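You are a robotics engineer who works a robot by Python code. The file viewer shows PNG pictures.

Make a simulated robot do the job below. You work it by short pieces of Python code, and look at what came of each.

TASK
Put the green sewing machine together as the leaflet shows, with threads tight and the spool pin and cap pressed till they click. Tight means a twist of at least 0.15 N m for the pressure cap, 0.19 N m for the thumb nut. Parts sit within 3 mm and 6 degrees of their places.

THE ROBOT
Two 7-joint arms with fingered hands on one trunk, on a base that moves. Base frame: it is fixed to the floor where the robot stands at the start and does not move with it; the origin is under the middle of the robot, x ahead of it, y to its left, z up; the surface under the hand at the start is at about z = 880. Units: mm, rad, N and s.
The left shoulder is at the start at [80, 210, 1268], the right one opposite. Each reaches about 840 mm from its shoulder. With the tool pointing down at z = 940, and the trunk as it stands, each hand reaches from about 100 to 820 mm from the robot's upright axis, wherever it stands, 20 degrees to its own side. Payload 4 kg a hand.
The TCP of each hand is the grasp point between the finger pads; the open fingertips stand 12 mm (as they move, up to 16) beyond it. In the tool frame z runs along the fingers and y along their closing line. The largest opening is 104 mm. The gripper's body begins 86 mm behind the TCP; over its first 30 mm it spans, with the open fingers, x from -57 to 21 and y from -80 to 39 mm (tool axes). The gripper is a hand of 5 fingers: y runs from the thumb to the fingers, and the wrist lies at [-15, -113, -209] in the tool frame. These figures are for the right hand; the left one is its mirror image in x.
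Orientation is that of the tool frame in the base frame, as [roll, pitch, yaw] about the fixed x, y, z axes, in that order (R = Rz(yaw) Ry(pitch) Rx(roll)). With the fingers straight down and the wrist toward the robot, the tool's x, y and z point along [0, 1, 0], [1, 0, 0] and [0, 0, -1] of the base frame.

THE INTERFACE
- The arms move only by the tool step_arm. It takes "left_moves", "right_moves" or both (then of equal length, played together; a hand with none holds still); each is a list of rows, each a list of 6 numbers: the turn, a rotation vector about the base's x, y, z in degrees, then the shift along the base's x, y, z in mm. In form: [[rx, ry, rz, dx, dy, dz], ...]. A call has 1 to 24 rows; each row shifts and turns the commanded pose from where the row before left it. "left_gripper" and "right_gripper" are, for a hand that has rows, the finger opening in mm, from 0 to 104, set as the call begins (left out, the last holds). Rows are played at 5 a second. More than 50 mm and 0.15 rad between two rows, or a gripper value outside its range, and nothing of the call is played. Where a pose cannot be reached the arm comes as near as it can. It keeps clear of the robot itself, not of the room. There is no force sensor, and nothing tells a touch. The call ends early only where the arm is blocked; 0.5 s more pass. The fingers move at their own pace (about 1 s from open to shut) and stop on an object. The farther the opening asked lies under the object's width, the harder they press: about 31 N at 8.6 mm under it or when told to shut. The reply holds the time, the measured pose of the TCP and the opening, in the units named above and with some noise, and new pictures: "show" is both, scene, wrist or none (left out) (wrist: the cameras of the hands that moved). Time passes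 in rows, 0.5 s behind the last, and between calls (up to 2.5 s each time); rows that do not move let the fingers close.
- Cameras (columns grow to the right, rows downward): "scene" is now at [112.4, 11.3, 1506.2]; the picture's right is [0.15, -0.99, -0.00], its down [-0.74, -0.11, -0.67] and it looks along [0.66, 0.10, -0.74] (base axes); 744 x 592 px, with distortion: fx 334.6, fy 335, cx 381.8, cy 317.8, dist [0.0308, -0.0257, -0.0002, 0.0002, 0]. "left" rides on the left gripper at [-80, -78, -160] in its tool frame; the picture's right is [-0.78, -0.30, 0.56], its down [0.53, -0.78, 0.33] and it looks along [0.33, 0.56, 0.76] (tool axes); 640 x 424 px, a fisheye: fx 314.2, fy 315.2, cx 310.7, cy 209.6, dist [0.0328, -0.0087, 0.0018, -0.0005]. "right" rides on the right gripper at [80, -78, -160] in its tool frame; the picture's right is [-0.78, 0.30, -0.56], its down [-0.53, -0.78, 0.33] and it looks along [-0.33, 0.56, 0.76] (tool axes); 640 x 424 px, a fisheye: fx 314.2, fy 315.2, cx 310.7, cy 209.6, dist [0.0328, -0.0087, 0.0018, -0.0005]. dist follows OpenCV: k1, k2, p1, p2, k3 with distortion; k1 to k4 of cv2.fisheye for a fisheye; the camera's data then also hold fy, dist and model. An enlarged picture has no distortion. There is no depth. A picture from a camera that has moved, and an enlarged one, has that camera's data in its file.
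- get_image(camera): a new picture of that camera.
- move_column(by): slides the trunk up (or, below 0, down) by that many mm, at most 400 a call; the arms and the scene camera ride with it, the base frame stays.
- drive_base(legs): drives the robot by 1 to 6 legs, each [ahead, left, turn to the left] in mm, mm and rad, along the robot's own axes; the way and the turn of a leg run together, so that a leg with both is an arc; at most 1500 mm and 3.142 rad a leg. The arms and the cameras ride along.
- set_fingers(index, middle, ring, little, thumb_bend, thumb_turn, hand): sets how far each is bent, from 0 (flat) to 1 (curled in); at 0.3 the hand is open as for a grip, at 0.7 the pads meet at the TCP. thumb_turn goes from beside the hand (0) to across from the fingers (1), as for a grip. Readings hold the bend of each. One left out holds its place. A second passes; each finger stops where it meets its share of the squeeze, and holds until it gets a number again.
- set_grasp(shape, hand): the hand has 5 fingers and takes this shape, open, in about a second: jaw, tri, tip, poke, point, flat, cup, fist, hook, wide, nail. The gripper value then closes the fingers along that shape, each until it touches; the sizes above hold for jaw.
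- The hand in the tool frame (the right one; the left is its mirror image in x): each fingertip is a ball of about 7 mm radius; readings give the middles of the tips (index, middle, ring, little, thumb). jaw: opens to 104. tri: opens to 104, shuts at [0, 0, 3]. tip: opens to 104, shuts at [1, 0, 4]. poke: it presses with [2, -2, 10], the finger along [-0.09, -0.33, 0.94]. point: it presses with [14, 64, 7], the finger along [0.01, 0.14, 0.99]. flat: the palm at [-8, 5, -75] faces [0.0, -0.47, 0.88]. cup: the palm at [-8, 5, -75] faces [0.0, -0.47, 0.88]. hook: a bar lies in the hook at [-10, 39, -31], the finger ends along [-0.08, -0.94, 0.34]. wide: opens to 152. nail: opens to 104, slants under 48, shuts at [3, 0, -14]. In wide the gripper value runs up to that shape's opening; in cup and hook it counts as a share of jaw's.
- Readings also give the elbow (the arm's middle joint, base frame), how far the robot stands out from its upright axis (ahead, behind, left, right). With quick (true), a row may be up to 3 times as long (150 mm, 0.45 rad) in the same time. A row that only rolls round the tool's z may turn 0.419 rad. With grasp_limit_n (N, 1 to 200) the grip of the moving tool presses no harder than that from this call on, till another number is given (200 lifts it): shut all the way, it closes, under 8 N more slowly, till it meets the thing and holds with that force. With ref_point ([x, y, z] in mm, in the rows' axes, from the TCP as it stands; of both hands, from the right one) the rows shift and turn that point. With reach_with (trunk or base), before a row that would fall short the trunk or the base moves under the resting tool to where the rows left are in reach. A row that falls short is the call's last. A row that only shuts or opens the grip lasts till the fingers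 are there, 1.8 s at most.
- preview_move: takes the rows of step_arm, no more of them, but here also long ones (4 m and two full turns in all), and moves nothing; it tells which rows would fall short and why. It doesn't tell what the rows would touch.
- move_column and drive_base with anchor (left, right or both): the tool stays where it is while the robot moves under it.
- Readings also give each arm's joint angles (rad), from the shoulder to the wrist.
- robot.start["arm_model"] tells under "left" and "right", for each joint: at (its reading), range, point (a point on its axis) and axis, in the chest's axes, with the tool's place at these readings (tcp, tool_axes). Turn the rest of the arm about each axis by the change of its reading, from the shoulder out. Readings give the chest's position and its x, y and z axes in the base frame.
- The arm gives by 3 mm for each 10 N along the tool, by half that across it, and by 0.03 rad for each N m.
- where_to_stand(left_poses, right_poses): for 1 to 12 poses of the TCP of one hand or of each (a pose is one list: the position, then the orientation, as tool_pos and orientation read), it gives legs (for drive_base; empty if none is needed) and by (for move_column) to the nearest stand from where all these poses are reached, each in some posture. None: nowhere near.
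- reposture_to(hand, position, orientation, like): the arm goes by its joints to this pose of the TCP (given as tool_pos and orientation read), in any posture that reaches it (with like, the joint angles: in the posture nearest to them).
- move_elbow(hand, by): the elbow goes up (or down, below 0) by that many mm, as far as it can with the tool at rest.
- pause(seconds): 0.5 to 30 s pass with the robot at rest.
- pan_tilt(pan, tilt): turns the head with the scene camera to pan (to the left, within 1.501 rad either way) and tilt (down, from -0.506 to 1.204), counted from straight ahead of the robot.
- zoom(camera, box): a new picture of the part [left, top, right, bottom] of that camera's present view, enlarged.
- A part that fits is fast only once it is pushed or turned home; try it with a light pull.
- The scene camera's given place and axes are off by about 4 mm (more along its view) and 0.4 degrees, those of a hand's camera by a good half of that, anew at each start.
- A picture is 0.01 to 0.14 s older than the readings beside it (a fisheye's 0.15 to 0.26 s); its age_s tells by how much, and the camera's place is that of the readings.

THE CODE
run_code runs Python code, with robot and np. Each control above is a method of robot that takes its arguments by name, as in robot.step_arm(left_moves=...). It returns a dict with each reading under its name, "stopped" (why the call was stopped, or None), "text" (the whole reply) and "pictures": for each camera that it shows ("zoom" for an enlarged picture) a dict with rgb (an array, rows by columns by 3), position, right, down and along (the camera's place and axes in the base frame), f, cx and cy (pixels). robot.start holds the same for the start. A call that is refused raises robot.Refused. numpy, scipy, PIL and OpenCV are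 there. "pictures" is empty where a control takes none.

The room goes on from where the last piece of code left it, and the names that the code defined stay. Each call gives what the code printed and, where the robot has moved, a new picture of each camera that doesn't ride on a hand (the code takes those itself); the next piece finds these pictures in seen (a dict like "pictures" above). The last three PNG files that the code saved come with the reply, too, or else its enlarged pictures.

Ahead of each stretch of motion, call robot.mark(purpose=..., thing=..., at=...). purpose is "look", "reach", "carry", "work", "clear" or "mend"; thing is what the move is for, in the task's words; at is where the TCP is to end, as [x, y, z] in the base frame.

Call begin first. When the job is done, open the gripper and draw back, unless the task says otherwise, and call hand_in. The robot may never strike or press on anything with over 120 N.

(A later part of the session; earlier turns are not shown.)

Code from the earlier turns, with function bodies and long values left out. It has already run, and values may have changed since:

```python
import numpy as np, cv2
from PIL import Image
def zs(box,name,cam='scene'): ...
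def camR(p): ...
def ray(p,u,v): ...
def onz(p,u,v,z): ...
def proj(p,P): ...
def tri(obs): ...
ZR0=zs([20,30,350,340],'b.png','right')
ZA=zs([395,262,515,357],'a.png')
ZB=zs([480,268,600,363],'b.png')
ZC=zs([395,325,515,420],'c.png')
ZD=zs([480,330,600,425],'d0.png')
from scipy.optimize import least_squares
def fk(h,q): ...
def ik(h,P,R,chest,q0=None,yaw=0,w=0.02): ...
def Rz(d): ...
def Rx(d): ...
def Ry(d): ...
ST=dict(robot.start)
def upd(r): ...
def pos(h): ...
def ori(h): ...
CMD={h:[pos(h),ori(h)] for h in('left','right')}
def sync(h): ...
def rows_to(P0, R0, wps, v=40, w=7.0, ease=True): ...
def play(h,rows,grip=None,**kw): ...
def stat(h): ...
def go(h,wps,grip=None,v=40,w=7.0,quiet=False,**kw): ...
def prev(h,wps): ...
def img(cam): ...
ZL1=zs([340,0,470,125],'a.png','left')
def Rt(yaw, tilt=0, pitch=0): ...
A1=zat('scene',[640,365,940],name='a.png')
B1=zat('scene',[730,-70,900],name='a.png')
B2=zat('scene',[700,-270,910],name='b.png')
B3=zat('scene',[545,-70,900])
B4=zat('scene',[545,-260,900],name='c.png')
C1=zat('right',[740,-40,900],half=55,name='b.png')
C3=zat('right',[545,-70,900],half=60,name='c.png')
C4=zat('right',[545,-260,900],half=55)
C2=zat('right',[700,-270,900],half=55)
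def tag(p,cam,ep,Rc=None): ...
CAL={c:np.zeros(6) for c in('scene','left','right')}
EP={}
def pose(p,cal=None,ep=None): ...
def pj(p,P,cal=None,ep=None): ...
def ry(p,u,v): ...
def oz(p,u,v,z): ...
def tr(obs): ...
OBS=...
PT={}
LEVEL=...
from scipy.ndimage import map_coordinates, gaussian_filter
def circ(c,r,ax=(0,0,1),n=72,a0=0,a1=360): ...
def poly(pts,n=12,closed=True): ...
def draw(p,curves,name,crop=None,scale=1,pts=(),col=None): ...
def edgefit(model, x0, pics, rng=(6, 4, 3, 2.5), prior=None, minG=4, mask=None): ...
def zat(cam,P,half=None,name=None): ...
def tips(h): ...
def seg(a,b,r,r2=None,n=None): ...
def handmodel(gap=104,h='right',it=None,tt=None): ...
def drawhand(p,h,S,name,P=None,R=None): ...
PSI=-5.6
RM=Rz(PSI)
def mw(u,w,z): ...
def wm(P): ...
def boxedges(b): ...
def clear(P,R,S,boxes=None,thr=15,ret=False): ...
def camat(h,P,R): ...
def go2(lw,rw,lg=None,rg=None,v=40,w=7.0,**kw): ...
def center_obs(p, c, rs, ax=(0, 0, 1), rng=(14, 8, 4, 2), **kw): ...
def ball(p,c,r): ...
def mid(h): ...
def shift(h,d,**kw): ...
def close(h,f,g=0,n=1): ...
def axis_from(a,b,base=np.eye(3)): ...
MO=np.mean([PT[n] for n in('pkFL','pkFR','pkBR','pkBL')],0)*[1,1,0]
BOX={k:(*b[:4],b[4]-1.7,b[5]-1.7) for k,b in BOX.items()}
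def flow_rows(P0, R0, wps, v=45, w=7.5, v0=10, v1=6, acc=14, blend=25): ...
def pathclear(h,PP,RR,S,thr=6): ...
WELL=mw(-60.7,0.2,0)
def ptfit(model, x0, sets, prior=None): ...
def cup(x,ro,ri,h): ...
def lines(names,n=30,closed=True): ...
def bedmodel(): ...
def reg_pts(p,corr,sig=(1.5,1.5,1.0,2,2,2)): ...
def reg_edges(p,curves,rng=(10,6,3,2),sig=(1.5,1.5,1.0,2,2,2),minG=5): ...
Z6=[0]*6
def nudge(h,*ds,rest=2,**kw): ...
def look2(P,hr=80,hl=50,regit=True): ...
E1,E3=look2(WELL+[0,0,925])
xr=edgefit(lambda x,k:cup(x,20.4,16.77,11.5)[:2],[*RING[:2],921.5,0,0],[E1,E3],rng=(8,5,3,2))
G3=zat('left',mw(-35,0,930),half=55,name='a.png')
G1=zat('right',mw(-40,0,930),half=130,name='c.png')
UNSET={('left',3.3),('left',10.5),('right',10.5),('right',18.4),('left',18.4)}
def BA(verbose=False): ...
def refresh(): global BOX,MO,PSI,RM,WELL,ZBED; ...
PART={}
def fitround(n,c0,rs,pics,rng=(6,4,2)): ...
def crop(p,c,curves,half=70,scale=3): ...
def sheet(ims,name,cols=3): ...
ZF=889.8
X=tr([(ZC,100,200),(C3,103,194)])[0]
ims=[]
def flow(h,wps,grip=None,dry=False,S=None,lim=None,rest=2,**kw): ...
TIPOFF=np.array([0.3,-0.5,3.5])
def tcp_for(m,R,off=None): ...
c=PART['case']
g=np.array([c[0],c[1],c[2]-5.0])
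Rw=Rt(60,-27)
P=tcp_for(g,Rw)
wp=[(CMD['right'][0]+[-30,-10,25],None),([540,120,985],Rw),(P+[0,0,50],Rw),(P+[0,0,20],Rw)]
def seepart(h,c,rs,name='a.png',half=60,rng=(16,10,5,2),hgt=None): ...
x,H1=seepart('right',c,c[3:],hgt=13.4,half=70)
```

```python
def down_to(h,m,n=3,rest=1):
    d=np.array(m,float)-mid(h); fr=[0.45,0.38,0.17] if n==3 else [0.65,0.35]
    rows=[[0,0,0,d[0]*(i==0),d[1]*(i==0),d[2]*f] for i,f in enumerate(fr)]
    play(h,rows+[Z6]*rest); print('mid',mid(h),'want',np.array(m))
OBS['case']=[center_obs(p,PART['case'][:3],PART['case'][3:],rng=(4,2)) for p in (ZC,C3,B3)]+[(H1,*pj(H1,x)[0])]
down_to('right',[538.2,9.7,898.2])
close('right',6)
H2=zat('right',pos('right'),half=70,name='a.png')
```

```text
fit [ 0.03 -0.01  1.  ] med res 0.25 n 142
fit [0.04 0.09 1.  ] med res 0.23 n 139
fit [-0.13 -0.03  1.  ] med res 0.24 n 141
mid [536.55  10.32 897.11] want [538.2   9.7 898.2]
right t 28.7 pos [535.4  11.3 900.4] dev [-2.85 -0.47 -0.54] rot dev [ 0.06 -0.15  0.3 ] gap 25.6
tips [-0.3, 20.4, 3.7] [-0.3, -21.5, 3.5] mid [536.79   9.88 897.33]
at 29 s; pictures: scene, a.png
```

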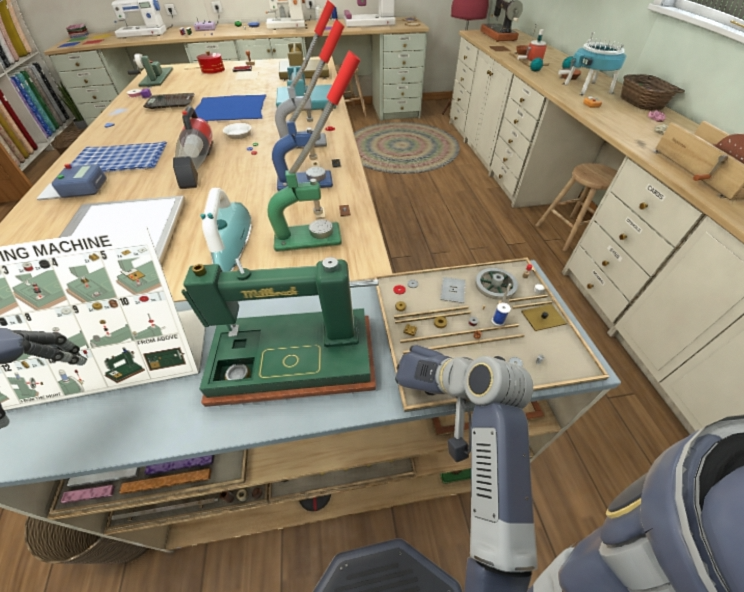

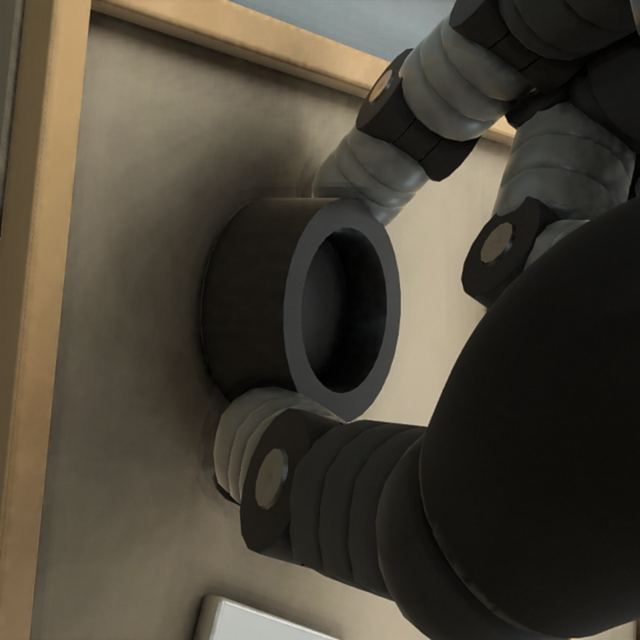

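```python
CASE=(15.67,11.44,13.4)
x=edgefit(lambda x,k:cup(x,*CASE)[:2],[538,9.7,903.2,0,0],[H2],rng=(12,8,4,2),prior=[30,30,0.05,3,3])
def inhand(h,x): return ori(h).T@(x[:3]-pos(h)), ori(h).T@axis_from(*x[3:5])
def fromhand(h,ih):
    a=ori(h)@ih[1]; return np.r_[pos(h)+ori(h)@ih[0],np.degrees(np.arcsin(-a[1])),np.degrees(np.arcsin(a[0]))]
IH=inhand('right',x); print(IH)
RS=PT['raceS'].copy()
Rw=Rt(66,-27); P=RS+[0,0,13.4+12]-Rw@IH[0]
wp=[(CMD['right'][0]+[0,0,60],None),([535,120,990],None),(P+[-25,-5,30],Rw),(P+[0,0,12],Rw),(P,Rw)]
robot.mark(purpose='carry',thing='bobbin case',at=list(P-[0,0,13]))
flow('right',wp)
print(ST['right_fingertips'][0],ST['right_fingertips'][4])
def measure_cup(dim,P,ih,name=True,extra=()):
    a,b=look2(P); x0=fromhand('right',ih)+np.r_[EP[a['ep']][:3],0,0]
    x=edgefit(lambda x,k:cup(x,*dim)[:2],x0,[a,b],rng=(8,5,3,2))
    bc=x[:3]-dim[2]*axis_from(*x[3:]); print('bottom',bc)
    sheet([crop(p,x[:3]-[0,0,8],cup(x,*dim)+list(extra),half=hf,scale=s) for p,hf,s in((a,180,2),(b,120,3))],'a.png',2); return x,bc,a,b
EP[('right',23.1)]=EP[('right',23.0)].copy()
x,bc,a,b=measure_cup(CASE,RS+[0,0,10],IH,extra=[circ(RS,20.4),circ(RS,16.77)]); print(RS)
```

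```text
fit [538.69  10.32 903.2   -0.11  -0.3 ] med res 0.22 n 141
(array([-4.25,  0.78, -0.97]), array([-0.45,  0.  , -0.89]))
rows 14 near {'table': (4.8, [1, 19, 4], 0)}
right t 32.1 pos [615.7 364.5 942. ] dev [-0.89 -1.16  0.27] rot dev [-0.28  0.08  0.04] gap 25.0
[-0.3, 20.4, 3.7] [-0.6, -19.9, 2.9]
reg ('right', 32.1) [ 0.91  0.13 -0.52 -2.17 -1.22  0.15] med 0.24 n 136
reg ('left', 32.1) [-0.07 -1.1  -0.15  2.05  0.22  0.7 ] med 0.23 n 173
fit [621.05 364.62 943.91  -2.68   0.45] med res 0.57 n 91
bottom [620.95 363.99 930.52]
[619.97 365.01 919.12]
at 32 s; pictures: scene, a.png
```

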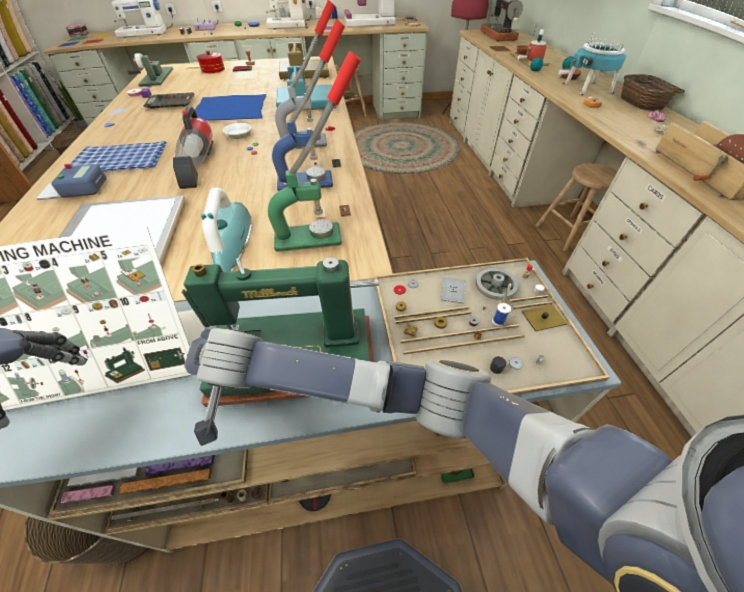

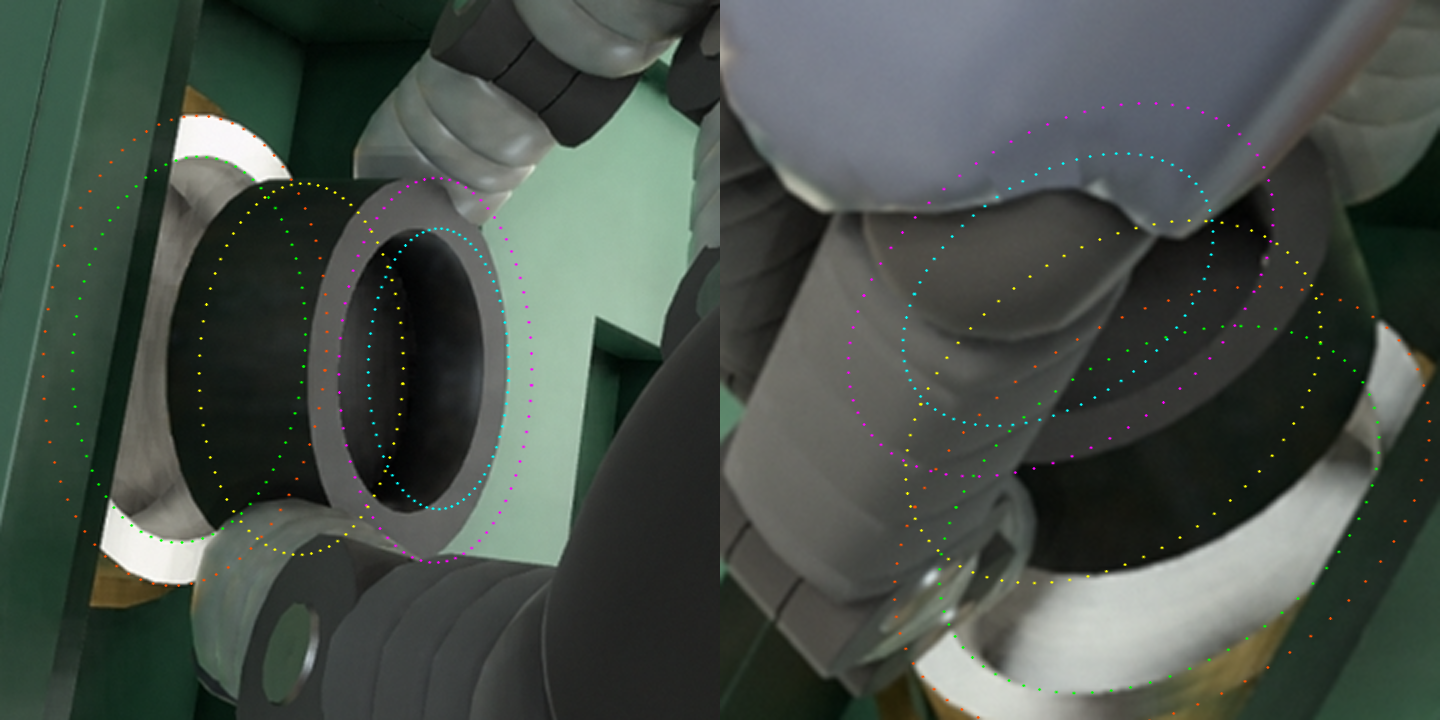

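```python
def gradims(p,s):
    im=gaussian_filter(np.sqrt(p['rgb'].astype(np.float32)+8),(s,s,0)); gy,gx=np.gradient(im,axis=(0,1))
    return np.stack([(gx*gx).sum(2),(gx*gy).sum(2),(gy*gy).sum(2)],-1)*s*s
def search(model,x0,sig,pics,levels=(3.0,2.0,1.2),N=500,seed=0,cap=0.35):
    rs=np.random.RandomState(seed); x0=np.array(x0,float); sig=np.array(sig,float); PS=[pose(p) for p in pics]
    def score(x,Gs):
        tot=0
        for k,p in enumerate(pics):
            t,R=PS[k]; H,W=Gs[k].shape[:2]
            for c in model(x,k):
                X=(c-t)@R; uv=X[:,:2]/X[:,2:]*p['f']+(p['cx'],p['cy']); d=np.diff(uv,axis=0); m=(uv[1:]+uv[:-1])/2
                d/=np.linalg.norm(d,axis=1)[:,None]+1e-9
                g=Gs[k][np.clip(np.round(m[:,1]).astype(int),0,H-1),np.clip(np.round(m[:,0]).astype(int),0,W-1)]
                gn=g[:,0]*d[:,1]**2-2*g[:,1]*d[:,0]*d[:,1]+g[:,2]*d[:,0]**2; gt=g[:,0]+g[:,2]-gn
                tot+=np.tanh(np.maximum(np.sqrt(np.maximum(gn,0))-np.sqrt(np.maximum(gt,0)),0)/cap).sum()
        return tot
    pop=x0+rs.randn(N*2,len(x0))*sig; s=sig*0.35
    for lv in levels:
        Gs=[gradims(p,lv) for p in pics]
        for it in range(3):
            sc=np.array([score(x,Gs) for x in pop]); el=pop[np.argsort(-sc)[:16]]
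            pop=np.vstack([el,el[rs.randint(0,16,N)]+rs.randn(N,len(x0))*s*rs.uniform(0.3,1.3,(N,1))]); s=s*0.72
    print('search',el[0],round(float(sc.max()),1)); return el[0]
def cupvis(x,dim,p):
    ro,ri,h=dim; a=axis_from(x[3],x[4]); t,_=pose(p); az=np.degrees(np.arctan2(t[1]-x[1],t[0]-x[0]))
    return [circ(x[:3],ro,a,n=48),circ(x[:3],ri,a,n=40),circ(x[:3]-h*a,ro,a,n=24,a0=az-80,a1=az+80)]
def measure_cup(dim,P,ih,extra=(),pics=None):
    a,b=pics or look2(P); x0=fromhand('right',ih)+np.r_[EP[a['ep']][:3],0,0]
    m=lambda x,k:cupvis(x,dim,(a,b)[k])
    x=search(m,x0,[2.5,2.5,2,4,4],[a,b]); x=edgefit(m,x,[a,b],rng=(3,2),minG=2)
    bc=x[:3]-dim[2]*axis_from(*x[3:]); print('bottom',bc)
    sheet([crop(p,x[:3]-[0,0,8],cupvis(x,dim,p)+list(extra),half=hf,scale=s) for p,hf,s in((a,180,2),(b,120,3))],'a.png',2); return x,bc,a,b
import time;t=time.time()
x,bc,a,b=measure_cup(CASE,RS+[0,0,10],IH,extra=[circ(RS,20.4),circ(RS,16.77)],pics=(a,b)); print(RS,time.time()-t)
```

```text
search [616.77 364.06 944.05  -0.79   1.24] 152.3
fit [616.88 363.97 943.91  -0.84   0.89] med res 0.27 n 176
bottom [616.67 363.78 930.51]
[619.97 365.01 919.12] 4.078696966171265
at 32 s; pictures: a.png
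```

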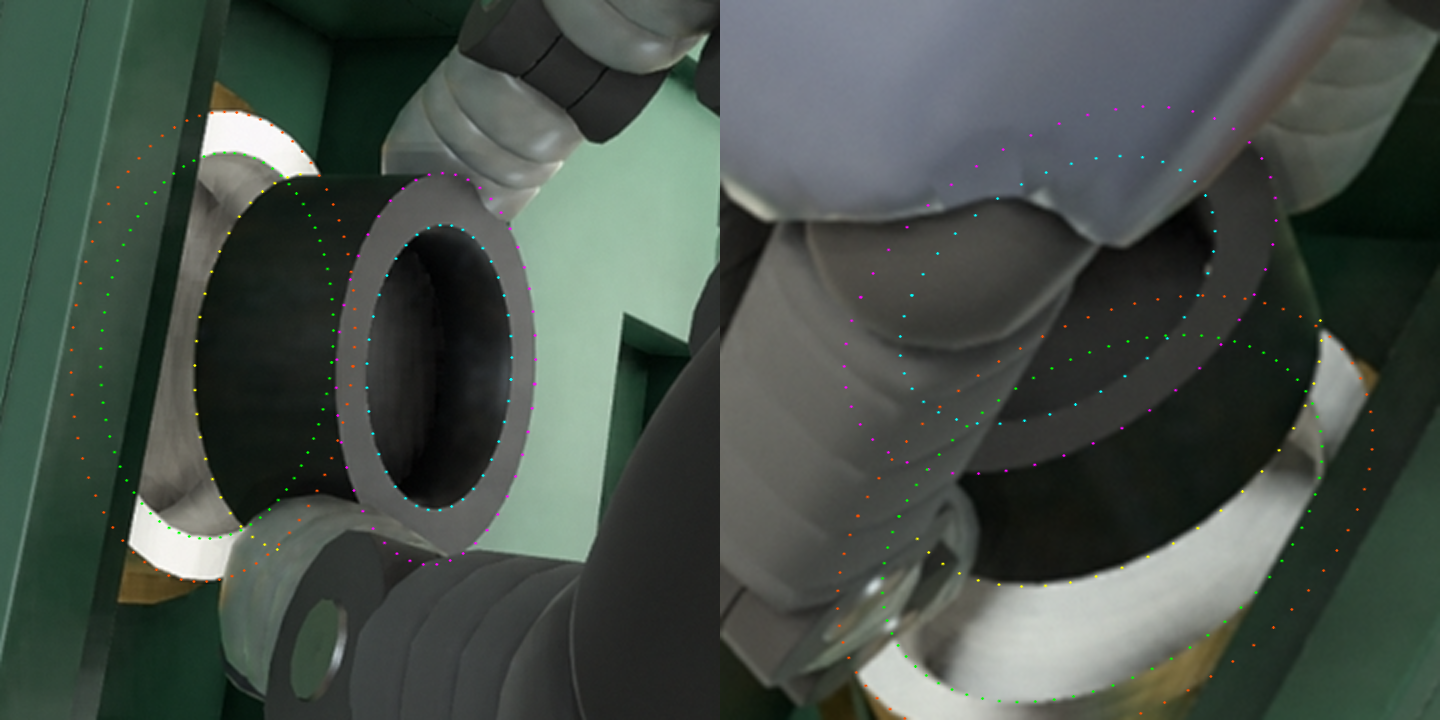

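```python
IH=inhand('right',x-np.r_[EP[a['ep']][:3],0,0])
p0=pos('right'); want=p0+(RS+[0,0,0.5]-bc)
nudge('right',(3.7,1.2,-5),(0,0,-5.5),rest=2); print(want-pos('right'))
x,bc,a,b=measure_cup(CASE,RS+[0,0,10],IH,extra=[circ(RS,20.4),circ(RS,16.77)]); print(RS)
```

```text
right t 33.0 pos [620.1 365.5 931.9] dev [-0.19 -1.36  0.67] rot dev [-0.28  0.08  0.04] gap 25.0
[-1.1   0.23 -0.79]
reg ('right', 33.0) [-0.12  0.27  0.42 -1.31  2.25  0.31] med 0.23 n 92
reg ('left', 33.0) [ 0.27 -1.25 -0.32  2.68  0.04  0.82] med 0.25 n 166
search [621.36 364.76 934.56  -1.89   1.01] 136.3
fit [621.54 364.67 934.34  -0.99   0.88] med res 0.27 n 166
bottom [621.33 364.44 920.95]
[619.97 365.01 919.12]
at 33 s; pictures: scene, a.png
```

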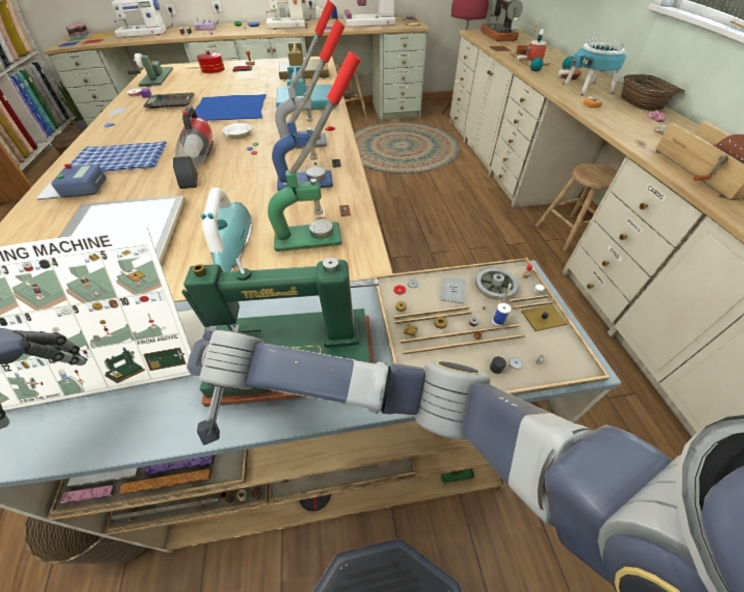

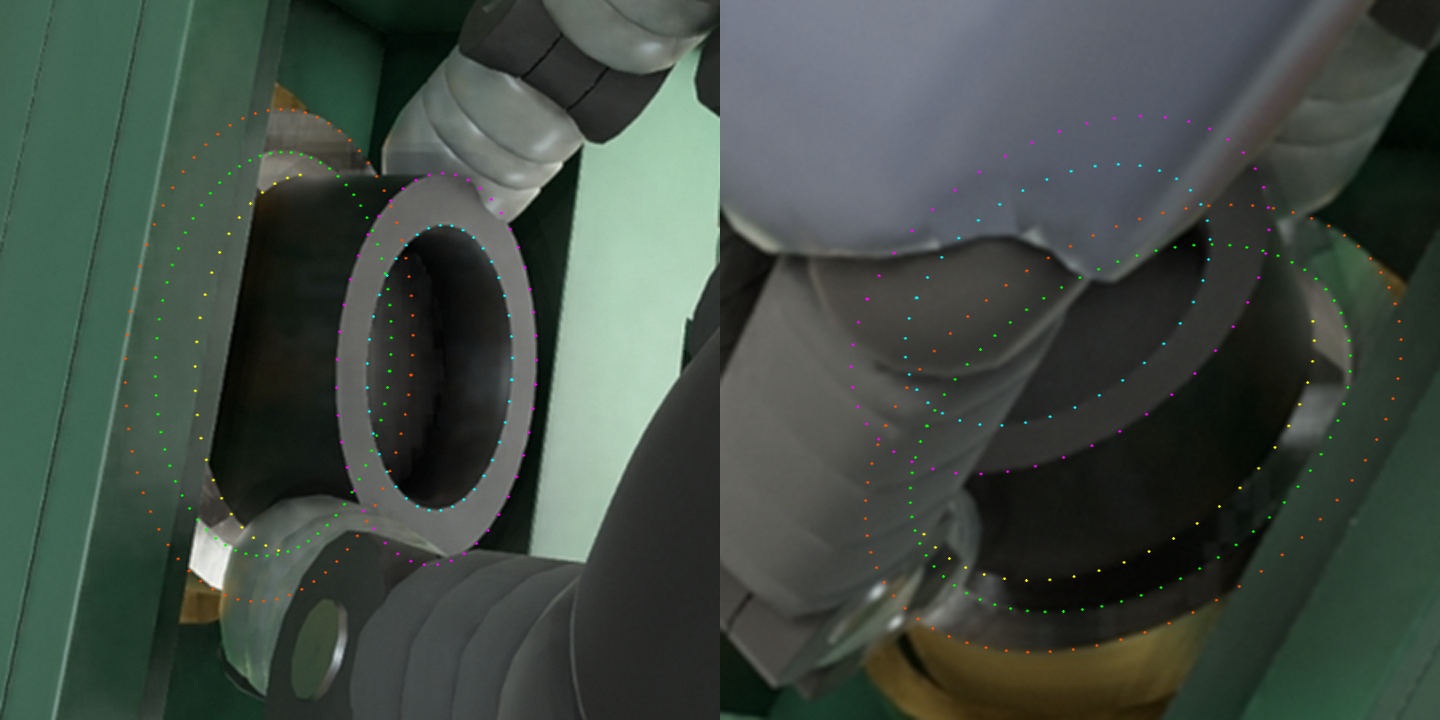

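```python
want=pos('right')+(RS+[0,0,-1.0]-bc)
nudge('right',(-2.0,0.7,-1.0),rest=1); print(want-pos('right'))
e=want-pos('right')
if np.linalg.norm(e[:2])<0.75:
    nudge('right',(e[0],e[1],e[2]-0.3),rest=2); print(want-pos('right'))
x,bc,a,b=measure_cup(CASE,RS+[0,0,10],IH,extra=[circ(RS,20.4),circ(RS,16.77)]); print(RS)
```

```text
right t 33.6 pos [617.3 367.6 931.4] dev [-0.99  0.04  1.17] rot dev [-0.28  0.08  0.04] gap 25.0
[ 1.44 -1.53 -2.32]
reg ('right', 33.6) [-1.12 -0.93  0.35  0.07 -0.08 -0.42] med 0.24 n 50
reg ('left', 33.6) [ 0.12 -1.15 -0.22  2.54  0.13  0.74] med 0.25 n 163
search [620.58 365.87 930.25   0.15  -0.02] 104.1
fit [620.11 365.88 930.46  -0.92  -0.03] med res 0.39 n 134
bottom [620.12 365.66 917.06]
[619.97 365.01 919.12]
at 34 s; pictures: scene, a.png
```

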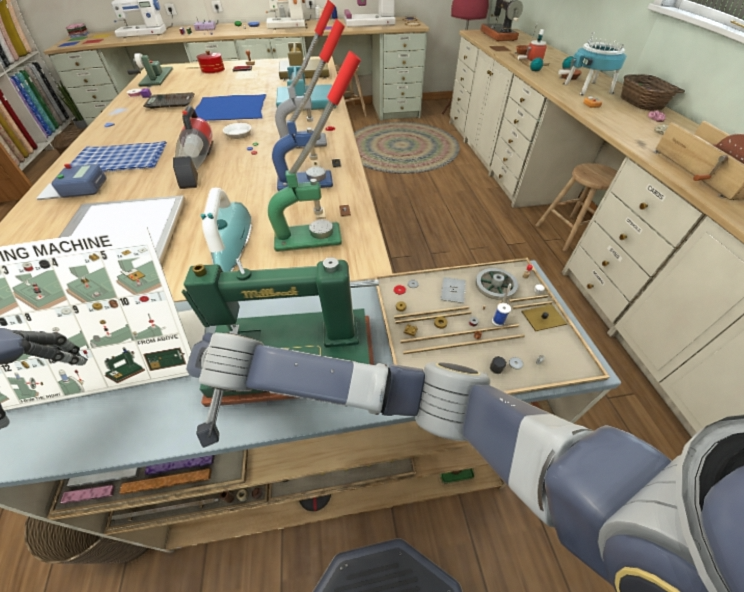

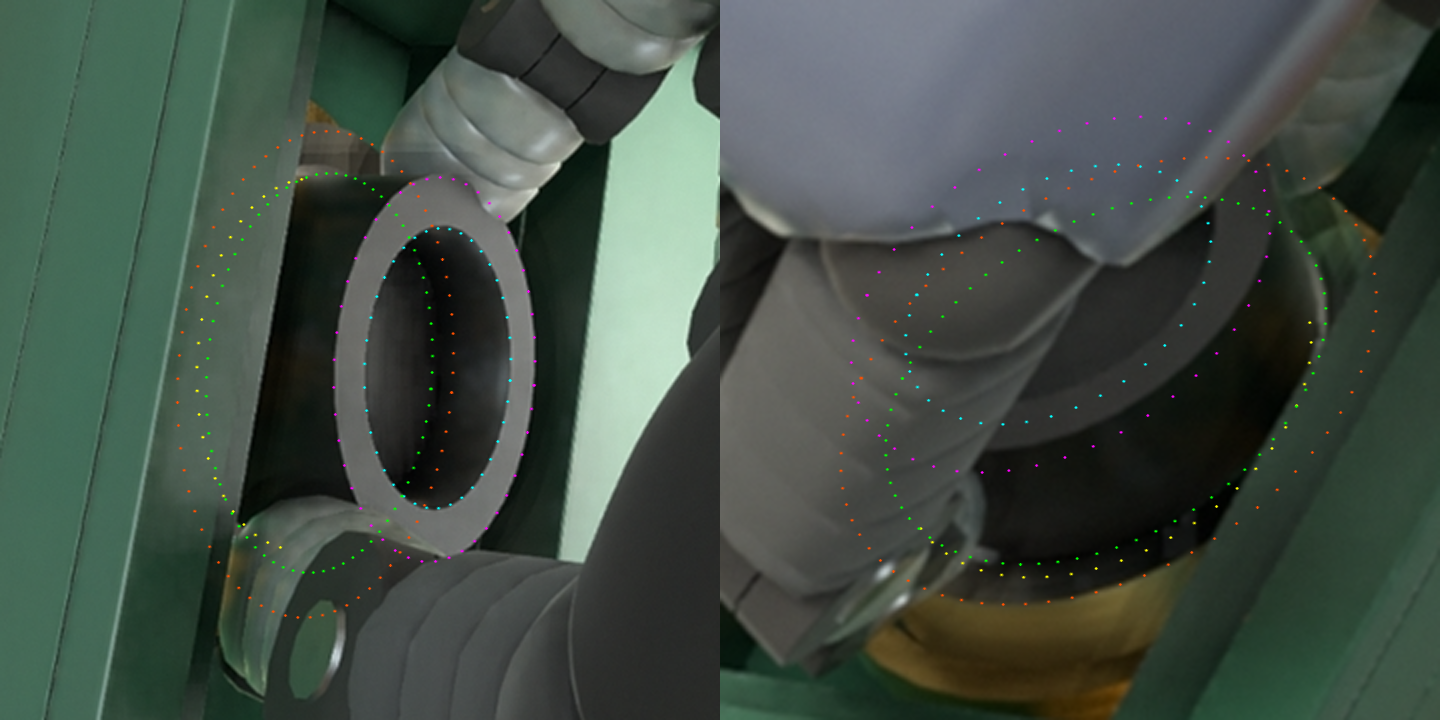

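```python
m=lambda x,k:cupvis(x,CASE,(a,b)[k])
x0=fromhand('right',IH); print(x0,EP[a['ep']])
EP[a['ep']]=EP[('right',33.0)].copy(); reg_edges(a,bedmodel(),rng=(14,10,6,3,2))
x=search(m,x0,[1,1,0.6,1,1],[a,b],levels=(2,1.2)); x=edgefit(m,x,[a,b],rng=(3,2),minG=2)
sheet([crop(p,x[:3]-[0,0,8],cupvis(x,CASE,p)+[circ(RS,20.4),circ(RS,16.77),np.vstack(bedmodel())],half=hf,scale=s) for p,hf,s in((a,300,1),(b,100,3))],'a.png',2)
```

```text
[617.57 366.95 933.83  -0.84   0.89] [-1.12 -0.93  0.35  0.07 -0.08 -0.42]
reg ('right', 33.6) [-1.11 -0.92  0.35  0.08 -0.08 -0.49] med 0.19 n 49
search [617.86 365.67 932.    -0.07   0.47] 99.9
fit [617.67 365.75 932.    -0.81   0.69] med res 0.2 n 132
at 34 s; pictures: a.png
```

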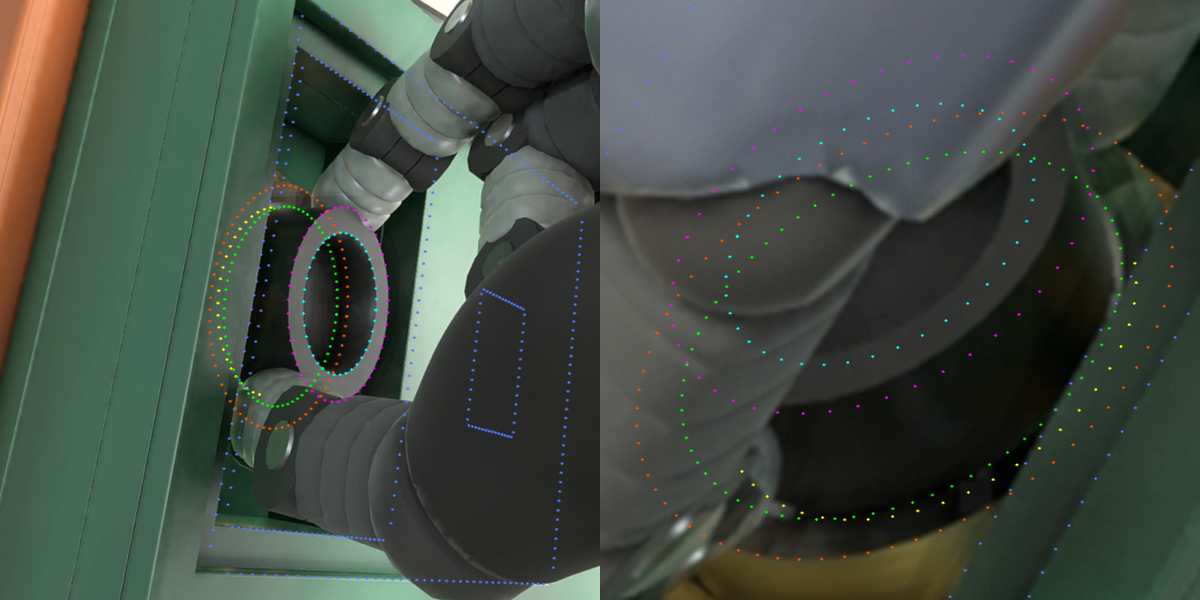

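```python
def reg_search(p,curves,sig=(2,2,2),N=400):
    # translation-only search of the camera against fixed edges
    EP[p['ep']]=np.zeros(6)
    x=search(lambda x,k:[c-x for c in curves],[0,0,0],sig,[p],N=N)
    EP[p['ep']]=np.r_[x,0,0,0]
    reg_edges(p,curves,rng=(3,2))
cv_=bedmodel()+[np.linspace(PT['bedFL'],mw(-101.5,-100,ZBED),60)]
reg_search(a,cv_)
x=search(m,fromhand('right',IH)+np.r_[EP[a['ep']][:3],0,0],[1.5,1.5,1,1,1],[a,b],levels=(2,1.2)); x=edgefit(m,x,[a,b],rng=(3,2),minG=2)
sheet([crop(p,x[:3]-[0,0,8],cupvis(x,CASE,p)+[circ(RS,20.4),circ(RS,16.77),np.vstack(bedmodel())],half=hf,scale=s) for p,hf,s in((a,300,1),(b,100,3))],'a.png',2)
```

```text
search [ 1.   -1.11  0.68] 182.1
reg ('right', 33.6) [ 0.96 -0.71  0.02  0.3  -1.99 -3.36] med 0.33 n 114
search [619.65 365.53 932.08   0.29   0.15] 122.3
fit [619.56 365.47 932.26  -0.67   0.73] med res 0.27 n 163
at 34 s; pictures: a.png
```

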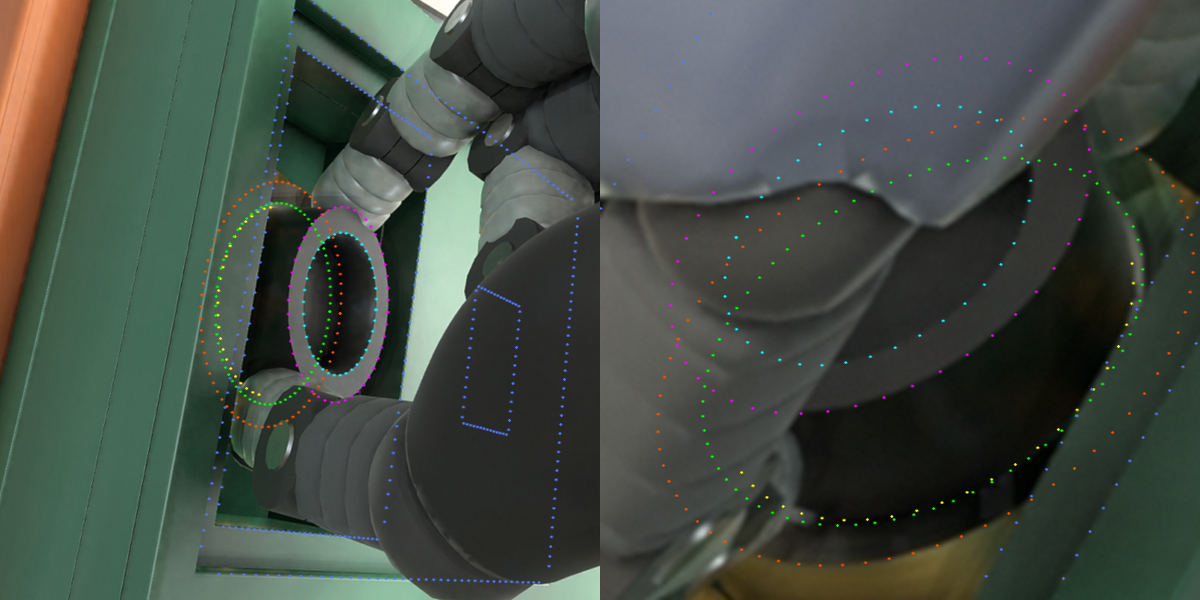

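```python
nudge('right',(0.5,-0.2,-1.5),rest=0)
robot.mark(purpose='clear',thing='bobbin case',at=list(RS+[-5,0,35]))
play('right',[Z6],grip=36); stat('right')
nudge('right',(-1,0,7),(-4,0,14))
def look2(P,hr=80,hl=50,regit=True):
    a=zat('right',pos('right')-[0,0,8],half=hr); b=zat('left',P,half=hl)
    if regit:
        cv_=bedmodel()+[np.linspace(PT['bedFL'],mw(-101.5,-100,ZBED),60)]
        for p in (a,b): reg_search(p,cv_,sig=(1.5,1.5,1.5),N=250)
    return a,b
a,b=look2(RS)
m=lambda x,k:cupvis(x,CASE,(a,b)[k])[:2]
x=search(m,[*RS[:2],924,0,0],[1.5,1.5,2.5,3,3],[a,b]); x=edgefit(m,x,[a,b],rng=(3,2),minG=2)
sheet([crop(p,x[:3],cupvis(x,CASE,p)[:2]+[circ(RS,20.4),circ(RS,16.77)],half=hf,scale=s) for p,hf,s in((a,150,2),(b,100,3))],'a.png',2)
```

```text
right t 34.1 pos [617.4 367.9 929.5] dev [-1.39  0.54  0.77] rot dev [-0.35  0.17 -0.01] gap 25.0
right t 35.3 pos [617.3 367.9 929.9] dev [-1.49  0.54  1.17] rot dev [-0.16  0.21  0.01] gap 34.7
right t 36.5 pos [613.5 365.8 949.8] dev [-0.29 -1.56  0.07] rot dev [-0.26  0.25  0.02] gap 35.4
search [ 0.67 -0.1  -0.  ] 221.9
reg ('right', 36.5) [ 0.4  -0.07  0.1  -0.84 -0.2   0.43] med 0.24 n 185
search [-0.49  0.43  0.67] 200.8
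reg ('left', 36.5) [-0.11 -0.89 -0.15  1.43  0.23  1.24] med 0.24 n 198
search [619.41 365.39 924.24   1.41   1.24] 147.1
fit [619.37 365.36 924.28  -0.01   0.33] med res 0.25 n 164
at 37 s; pictures: scene, a.png
```

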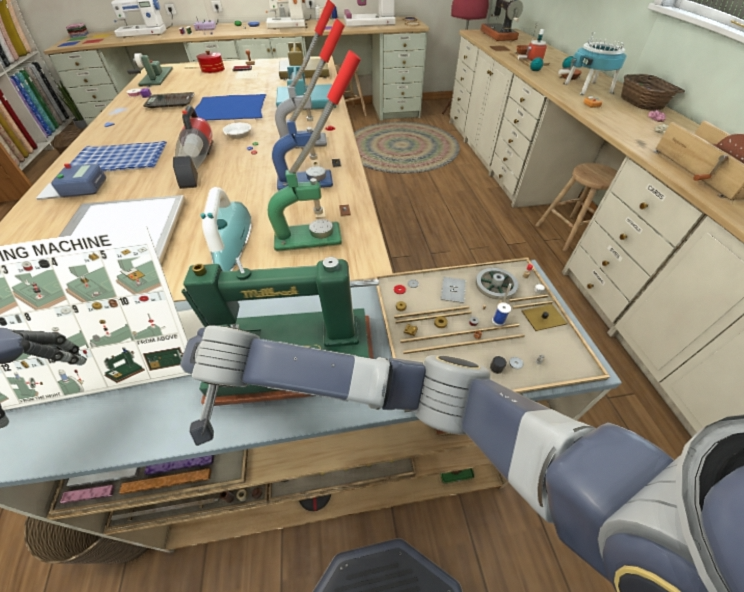

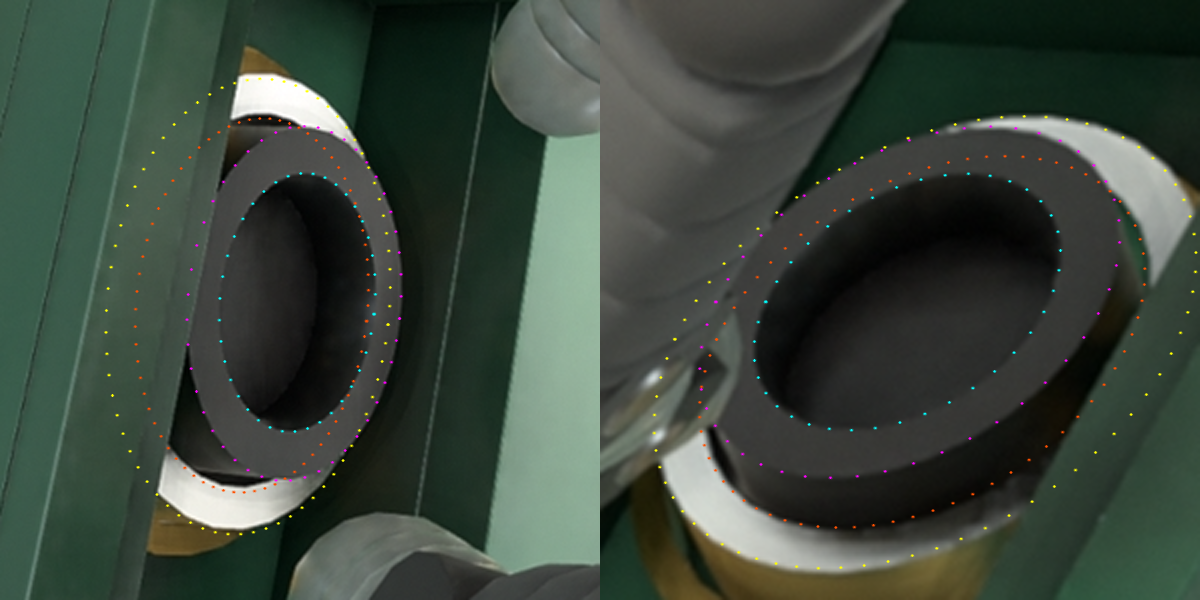

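```python
CS=x[:3].copy()
for n,o in dict(pcap=[(ZD,81,210),(B4,135,324),(C4,75,186)],pspring=[(ZD,367,262),(B4,384,296)],tspring=[(ZA,557,457),(B1,665,454),(B2,166,491)],scap=[(ZB,555,268),(B2,532,213)],rpin=[(ZB,532,127),(ZR0,589,321)],rstand=[(ZB,507,168),(ZR0,581,329)],slknob=[(ZB,516,426),(B2,566,375),(B4,406,42)],fpknob=[(ZC,366,252),(C3,372,340)],pinstand=[(C2,259,266),(B2,311,305)]).items():
    X,e=tr(o); PT[n]=X; print(n,X,e)
CYL=dict(spool=(656.9,-219.1,15,940),pin=(700.7,-246.3,4,965),pinstand=(700,-246,10,902),rpin=(*PT['rpin'][:2],8,PT['rpin'][2]),wheel=(773.2,-265,56,902),hub=(773.2,-265,13,917.5),pcap=(*PT['pcap'][:2],15,PT['pcap'][2]),pspring=(*PT['pspring'][:2],6,PT['pspring'][2]),tspring=(*PT['tspring'][:2],8.5,PT['tspring'][2]),scap=(*PT['scap'][:2],13,PT['scap'][2]),slknob=(*PT['slknob'][:2],7,PT['slknob'][2]),fpknob=(*PT['fpknob'][:2],7,PT['fpknob'][2]),collar=(679.2,-83.9,15,898.2),nut=(747.3,-4.7,13,899),peg=(701.5,-200,3,901),dog=(672,-8,16,903))
CAPS=dict(d1=([719,18],[711,-164]),d2=([703.5,19],[696,-164]),d3=([645.5,21],[636,-258]),d4=([614,22.5],[606,-257]),d5=([712.5,-271],[708.5,-370]),d6=([690,-270],[686,-370]),rimL=([488,50],[861,37]),rimF=([488,50],[472,-375]),rimR=([472,-375],[845,-385]),rimB=([861,37],[845,-385]))
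_clear=clear
def clear(P,R,S,boxes=None,thr=15,skip=()):
    out=_clear(P,R,S,boxes,thr); W=np.array(P)+S[:,:3]@R.T
    def add(n,dr,dz):
        d=np.c_[dr,dz]; sd=np.linalg.norm(np.maximum(d,0),axis=1)+np.minimum(d.max(1),0)-S[:,3]; i=sd.argmin()
        if sd[i]<thr: out[n]=(round(float(sd[i]),1),[int(v) for v in S[i,:3]])
    for n,(cx,cy,r,zt) in CYL.items(): add(n,np.hypot(W[:,0]-cx,W[:,1]-cy)-r,W[:,2]-zt)
    for n,(a_,b_) in CAPS.items():
        a_=np.array(a_,float);d=np.array(b_)-a_; t=np.clip((W[:,:2]-a_)@d/(d@d),0,1); add(n,np.linalg.norm(W[:,:2]-a_-t[:,None]*d,axis=1)-2.5,W[:,2]-(896.5 if n[0]=='r' else 895.5))
    return {k:v for k,v in out.items() if k not in skip and k!='table'}
c=PART['bobbin']
for yaw in (20,40,60,75,90):
    R=Rt(yaw,-27); print(yaw,clear(tcp_for([c[0],c[1],897.3],R),R,handmodel(32),thr=10))
```

```text
pcap [ 538.79 -161.51  916.07] [0.5, 0.29, 0.22]
pspring [ 535.06 -255.61  910.38] [0.09, 0.09]
tspring [ 625.32 -153.21  901.78] [0.17, 0.19, 0.14]
scap [ 731.92 -361.23  902.86] [0.11, 0.11]
rpin [ 778.08 -350.08  933.82] [0.35, 0.35]
rstand [ 780.28 -351.91  907.46] [1.79, 1.79]
slknob [ 645.64 -328.37  904.03] [0.19, 0.1, 0.26]
fpknob [528.85 -82.29 906.34] [0.03, 0.03]
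pinstand [ 698.08 -243.63  907.64] [0.17, 0.17]
20 {'tspring': (1.5, [0, -27, -11]), 'd2': (0.5, [1, 23, 4]), 'd3': (-4.9, [0, -23, 2])}
40 {'tspring': (7.9, [0, -27, -11]), 'd2': (5.0, [1, 23, 4]), 'd3': (-1.8, [0, -23, 2])}
60 {'d3': (3.3, [0, -25, -4])}
75 {'spool': (9.2, [0, -30, -18]), 'd3': (7.7, [0, -25, -4])}
90 {'spool': (1.0, [1, -36, -48]), 'd3': (9.3, [3, 31, -12])}
at 37 s; pictures: none, as the robot has not moved
```

```python
Rw=Rt(72,-27); g=np.array([c[0],c[1],897.2]); P=tcp_for(g,Rw)
wp=[(CMD['right'][0]+[-35,-10,25],None),([550,100,990],None),([620,-110,985],Rw),(P+[0,0,45],Rw),(P+[0,0,18],Rw)]
robot.mark(purpose='reach',thing='bobbin',at=list(P))
flow('right',wp,grip=32)
def seepart(h,c,rs,name='a.png',half=60,hgt=None):
    p=zat(h,c[:3],half=half)
    x=search(lambda x,k:[circ([x[0],x[1],c[2]],r,n=48) for r in rs],c[:2],[2.5,2.5],[p],N=120)
    x=edgefit(lambda x,k:[circ([x[0],x[1],c[2]],r) for r in rs],x,[p],rng=(3,2)); x=np.r_[x,c[2]]
    T=tips(h); draw(p,[circ(x,r) for r in rs]+[ball(p,T[0],7),ball(p,T[4],7)]+([circ(x-[0,0,hgt],rs[0])] if hgt else []),name,pts=T[[0,4]]); print('part-mid',x-mid(h)); return x,p
x,H1=seepart('right',c,c[3:],hgt=11.4,half=60); print(mid('right'))
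```

```text
rows 18 near {}
right t 41.5 pos [ 663.1 -160.3  917.9] dev [-0.41 -1.81 -0.55] rot dev [-0.19  0.02 -0.  ] gap 28.9
search [ 664.06 -156.97] 92.7
fit [ 664.12 -156.96] med res 0.51 n 143
part-mid [ -0.59   4.82 -13.84]
[ 664.71 -161.78  914.99]
at 41 s; pictures: scene, a.png
```

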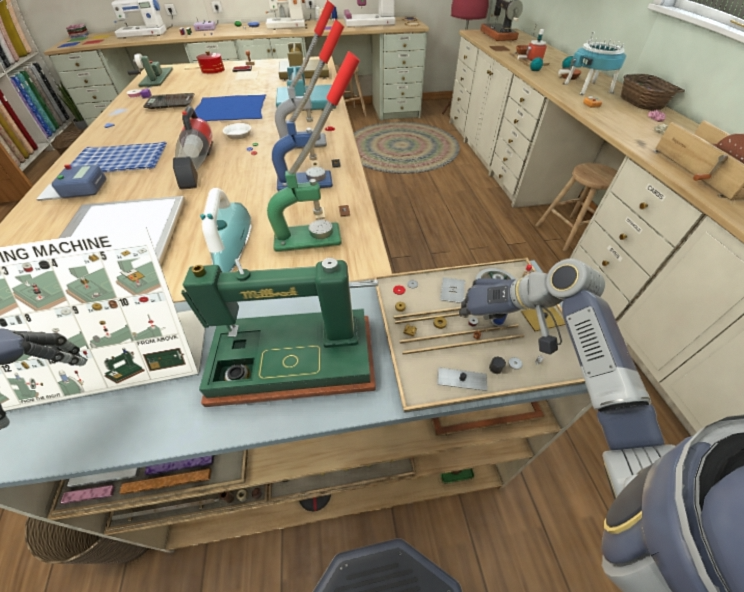

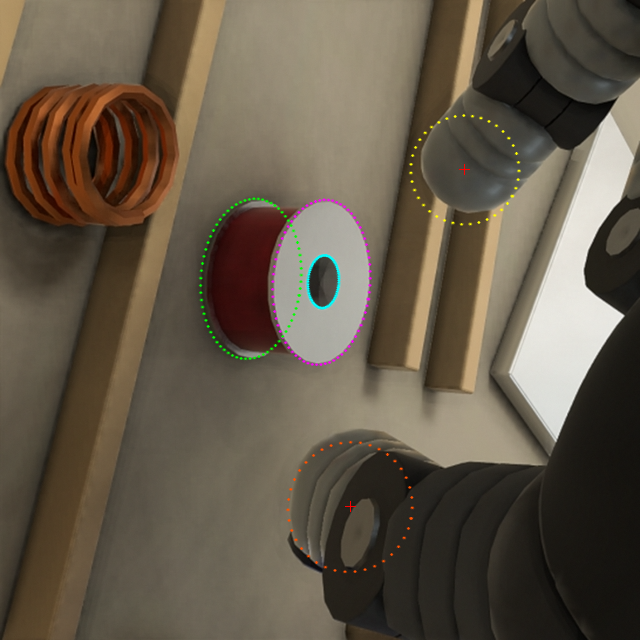

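```python
OBS['bobbin'].append((H1,*pj(H1,x)[0]))
nudge('right',(-0.4,3.8,-8),(0,0,-6.5),(0,0,-3.3),rest=0)
close('right',5)
H2=zat('right',pos('right'),half=60,name='b.png')
print(mid('right'))
```

```text
right t 42.6 pos [ 662.  -155.   902.5] dev [-1.11 -0.31  1.85] rot dev [-0.13 -0.13 -0.01] gap 28.9
right t 43.5 pos [ 661.5 -154.9  902.7] dev [-1.61 -0.21  2.05] rot dev [-0.22 -0.09 -0.  ] gap 10.9
tips [-0.4, 13.1, 4.6] [0.1, -16.5, 4.6] mid [ 663.09 -157.22  898.68]
[ 663.09 -157.22  898.68]
at 43 s; pictures: scene, b.png
```

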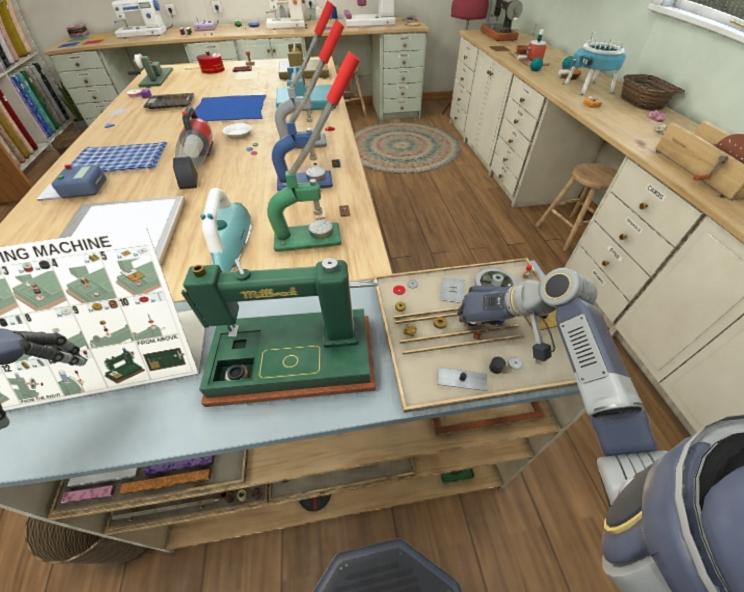

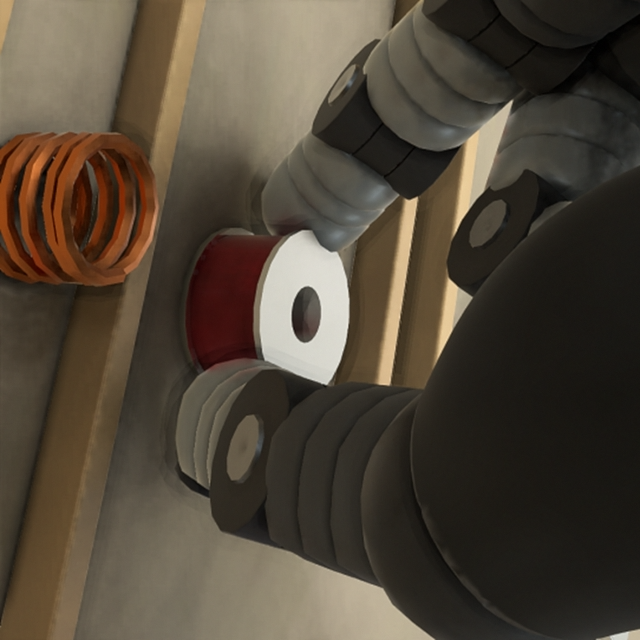

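```python
BOB=(10.28,3.28,11.0)
m=lambda x,k:cupvis(x,BOB,H2)
x=search(m,[664,-157,902,0,0],[2,2,2,1,1],[H2],N=300); x=edgefit(m,x,[H2],rng=(3,2),prior=[3,3,3,3,3])
IH=inhand('right',x); print(IH, x[:3]-mid('right'))
robot.mark(purpose='carry',thing='bobbin',at=list(CS+[0,0,8]))
nudge('right',(0,0,8),(-2,2,17),rest=1); print(ST['right_fingertips'][0],ST['right_fingertips'][4])
H3=zat('right',pos('right'),half=60,name='b.png')
```

```text
search [ 668.15 -154.98  897.5    -0.68    0.76] 91.2
fit [ 668.26 -155.04  897.53   -0.11   -0.48] med res 0.27 n 105
(array([-3.41,  1.97,  7.55]), array([-0.45, -0.  , -0.89])) [ 5.17  2.18 -1.15]
right t 44.3 pos [ 659.4 -151.9  926.6] dev [-1.71  0.79  0.95] rot dev [-0.22 -0.09 -0.12] gap 12.2
[1.5, 14.7, 3.4] [-0.2, -14.6, 3.2]
at 44 s; pictures: scene, b.png
```

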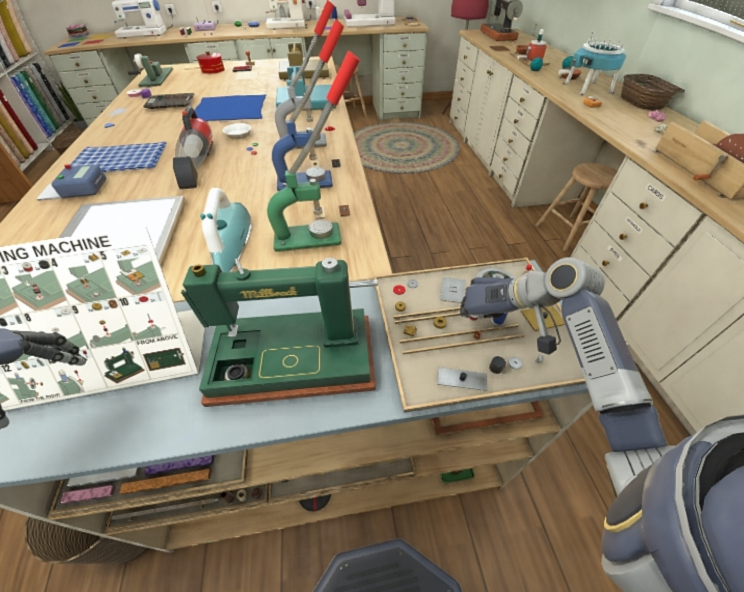

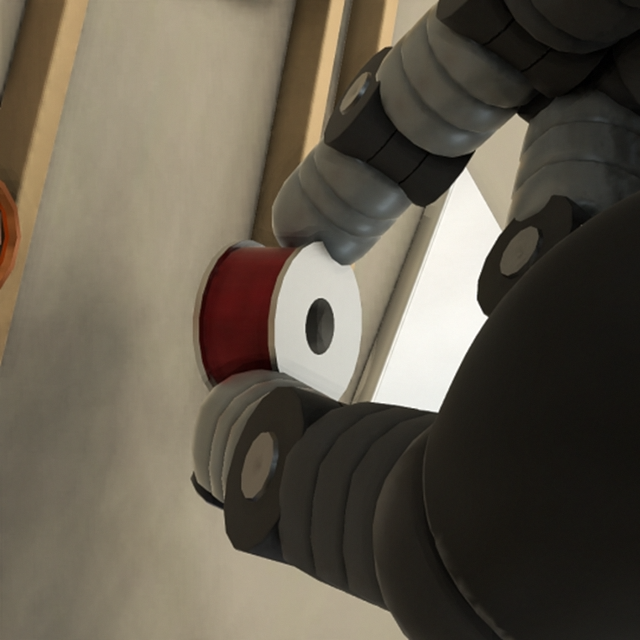

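```python
BOB=(10.0,3.25,10.8)
IH=(np.array([-0.5,0,1.5]),IH[1])
Rw=Rt(72,-27); P=CS+[0,0,11+9]-Rw@IH[0]
wp=[(CMD['right'][0]+[-10,10,45],None),([555,110,990],None),(P+[-25,-5,30],Rw),(P+[0,0,12],Rw),(P,Rw)]
flow('right',wp)
print(ST['right_fingertips'][0],ST['right_fingertips'][4])
x,bc,a,b=measure_cup(BOB,CS+[0,0,10],IH,extra=[circ(CS,15.67),circ(CS,11.44)]); print(CS)
```

```text
rows 17 near {}
right t 48.7 pos [618.  367.9 947.5] dev [-0.3   2.19  2.11] rot dev [0.1  0.04 0.25] gap 11.9
[1.3, 14.6, 5.2] [-0.2, -14.6, 3.2]
search [ 1.78 -0.23 -0.68] 228.2
reg ('right', 48.7) [ 1.74 -0.7   0.01 -0.3   3.04  3.  ] med 0.28 n 200
search [-1.28  1.29  1.89] 221.4
reg ('left', 48.7) [-0.16 -0.63 -0.21  0.95  0.34  1.03] med 0.22 n 219
search [619.58 367.04 946.48  -0.25   0.41] 129.1
fit [619.84 366.78 946.69  -0.65   0.68] med res 0.27 n 163
bottom [619.71 366.66 935.89]
[619.37 365.36 924.28]
at 49 s; pictures: scene, a.png
```

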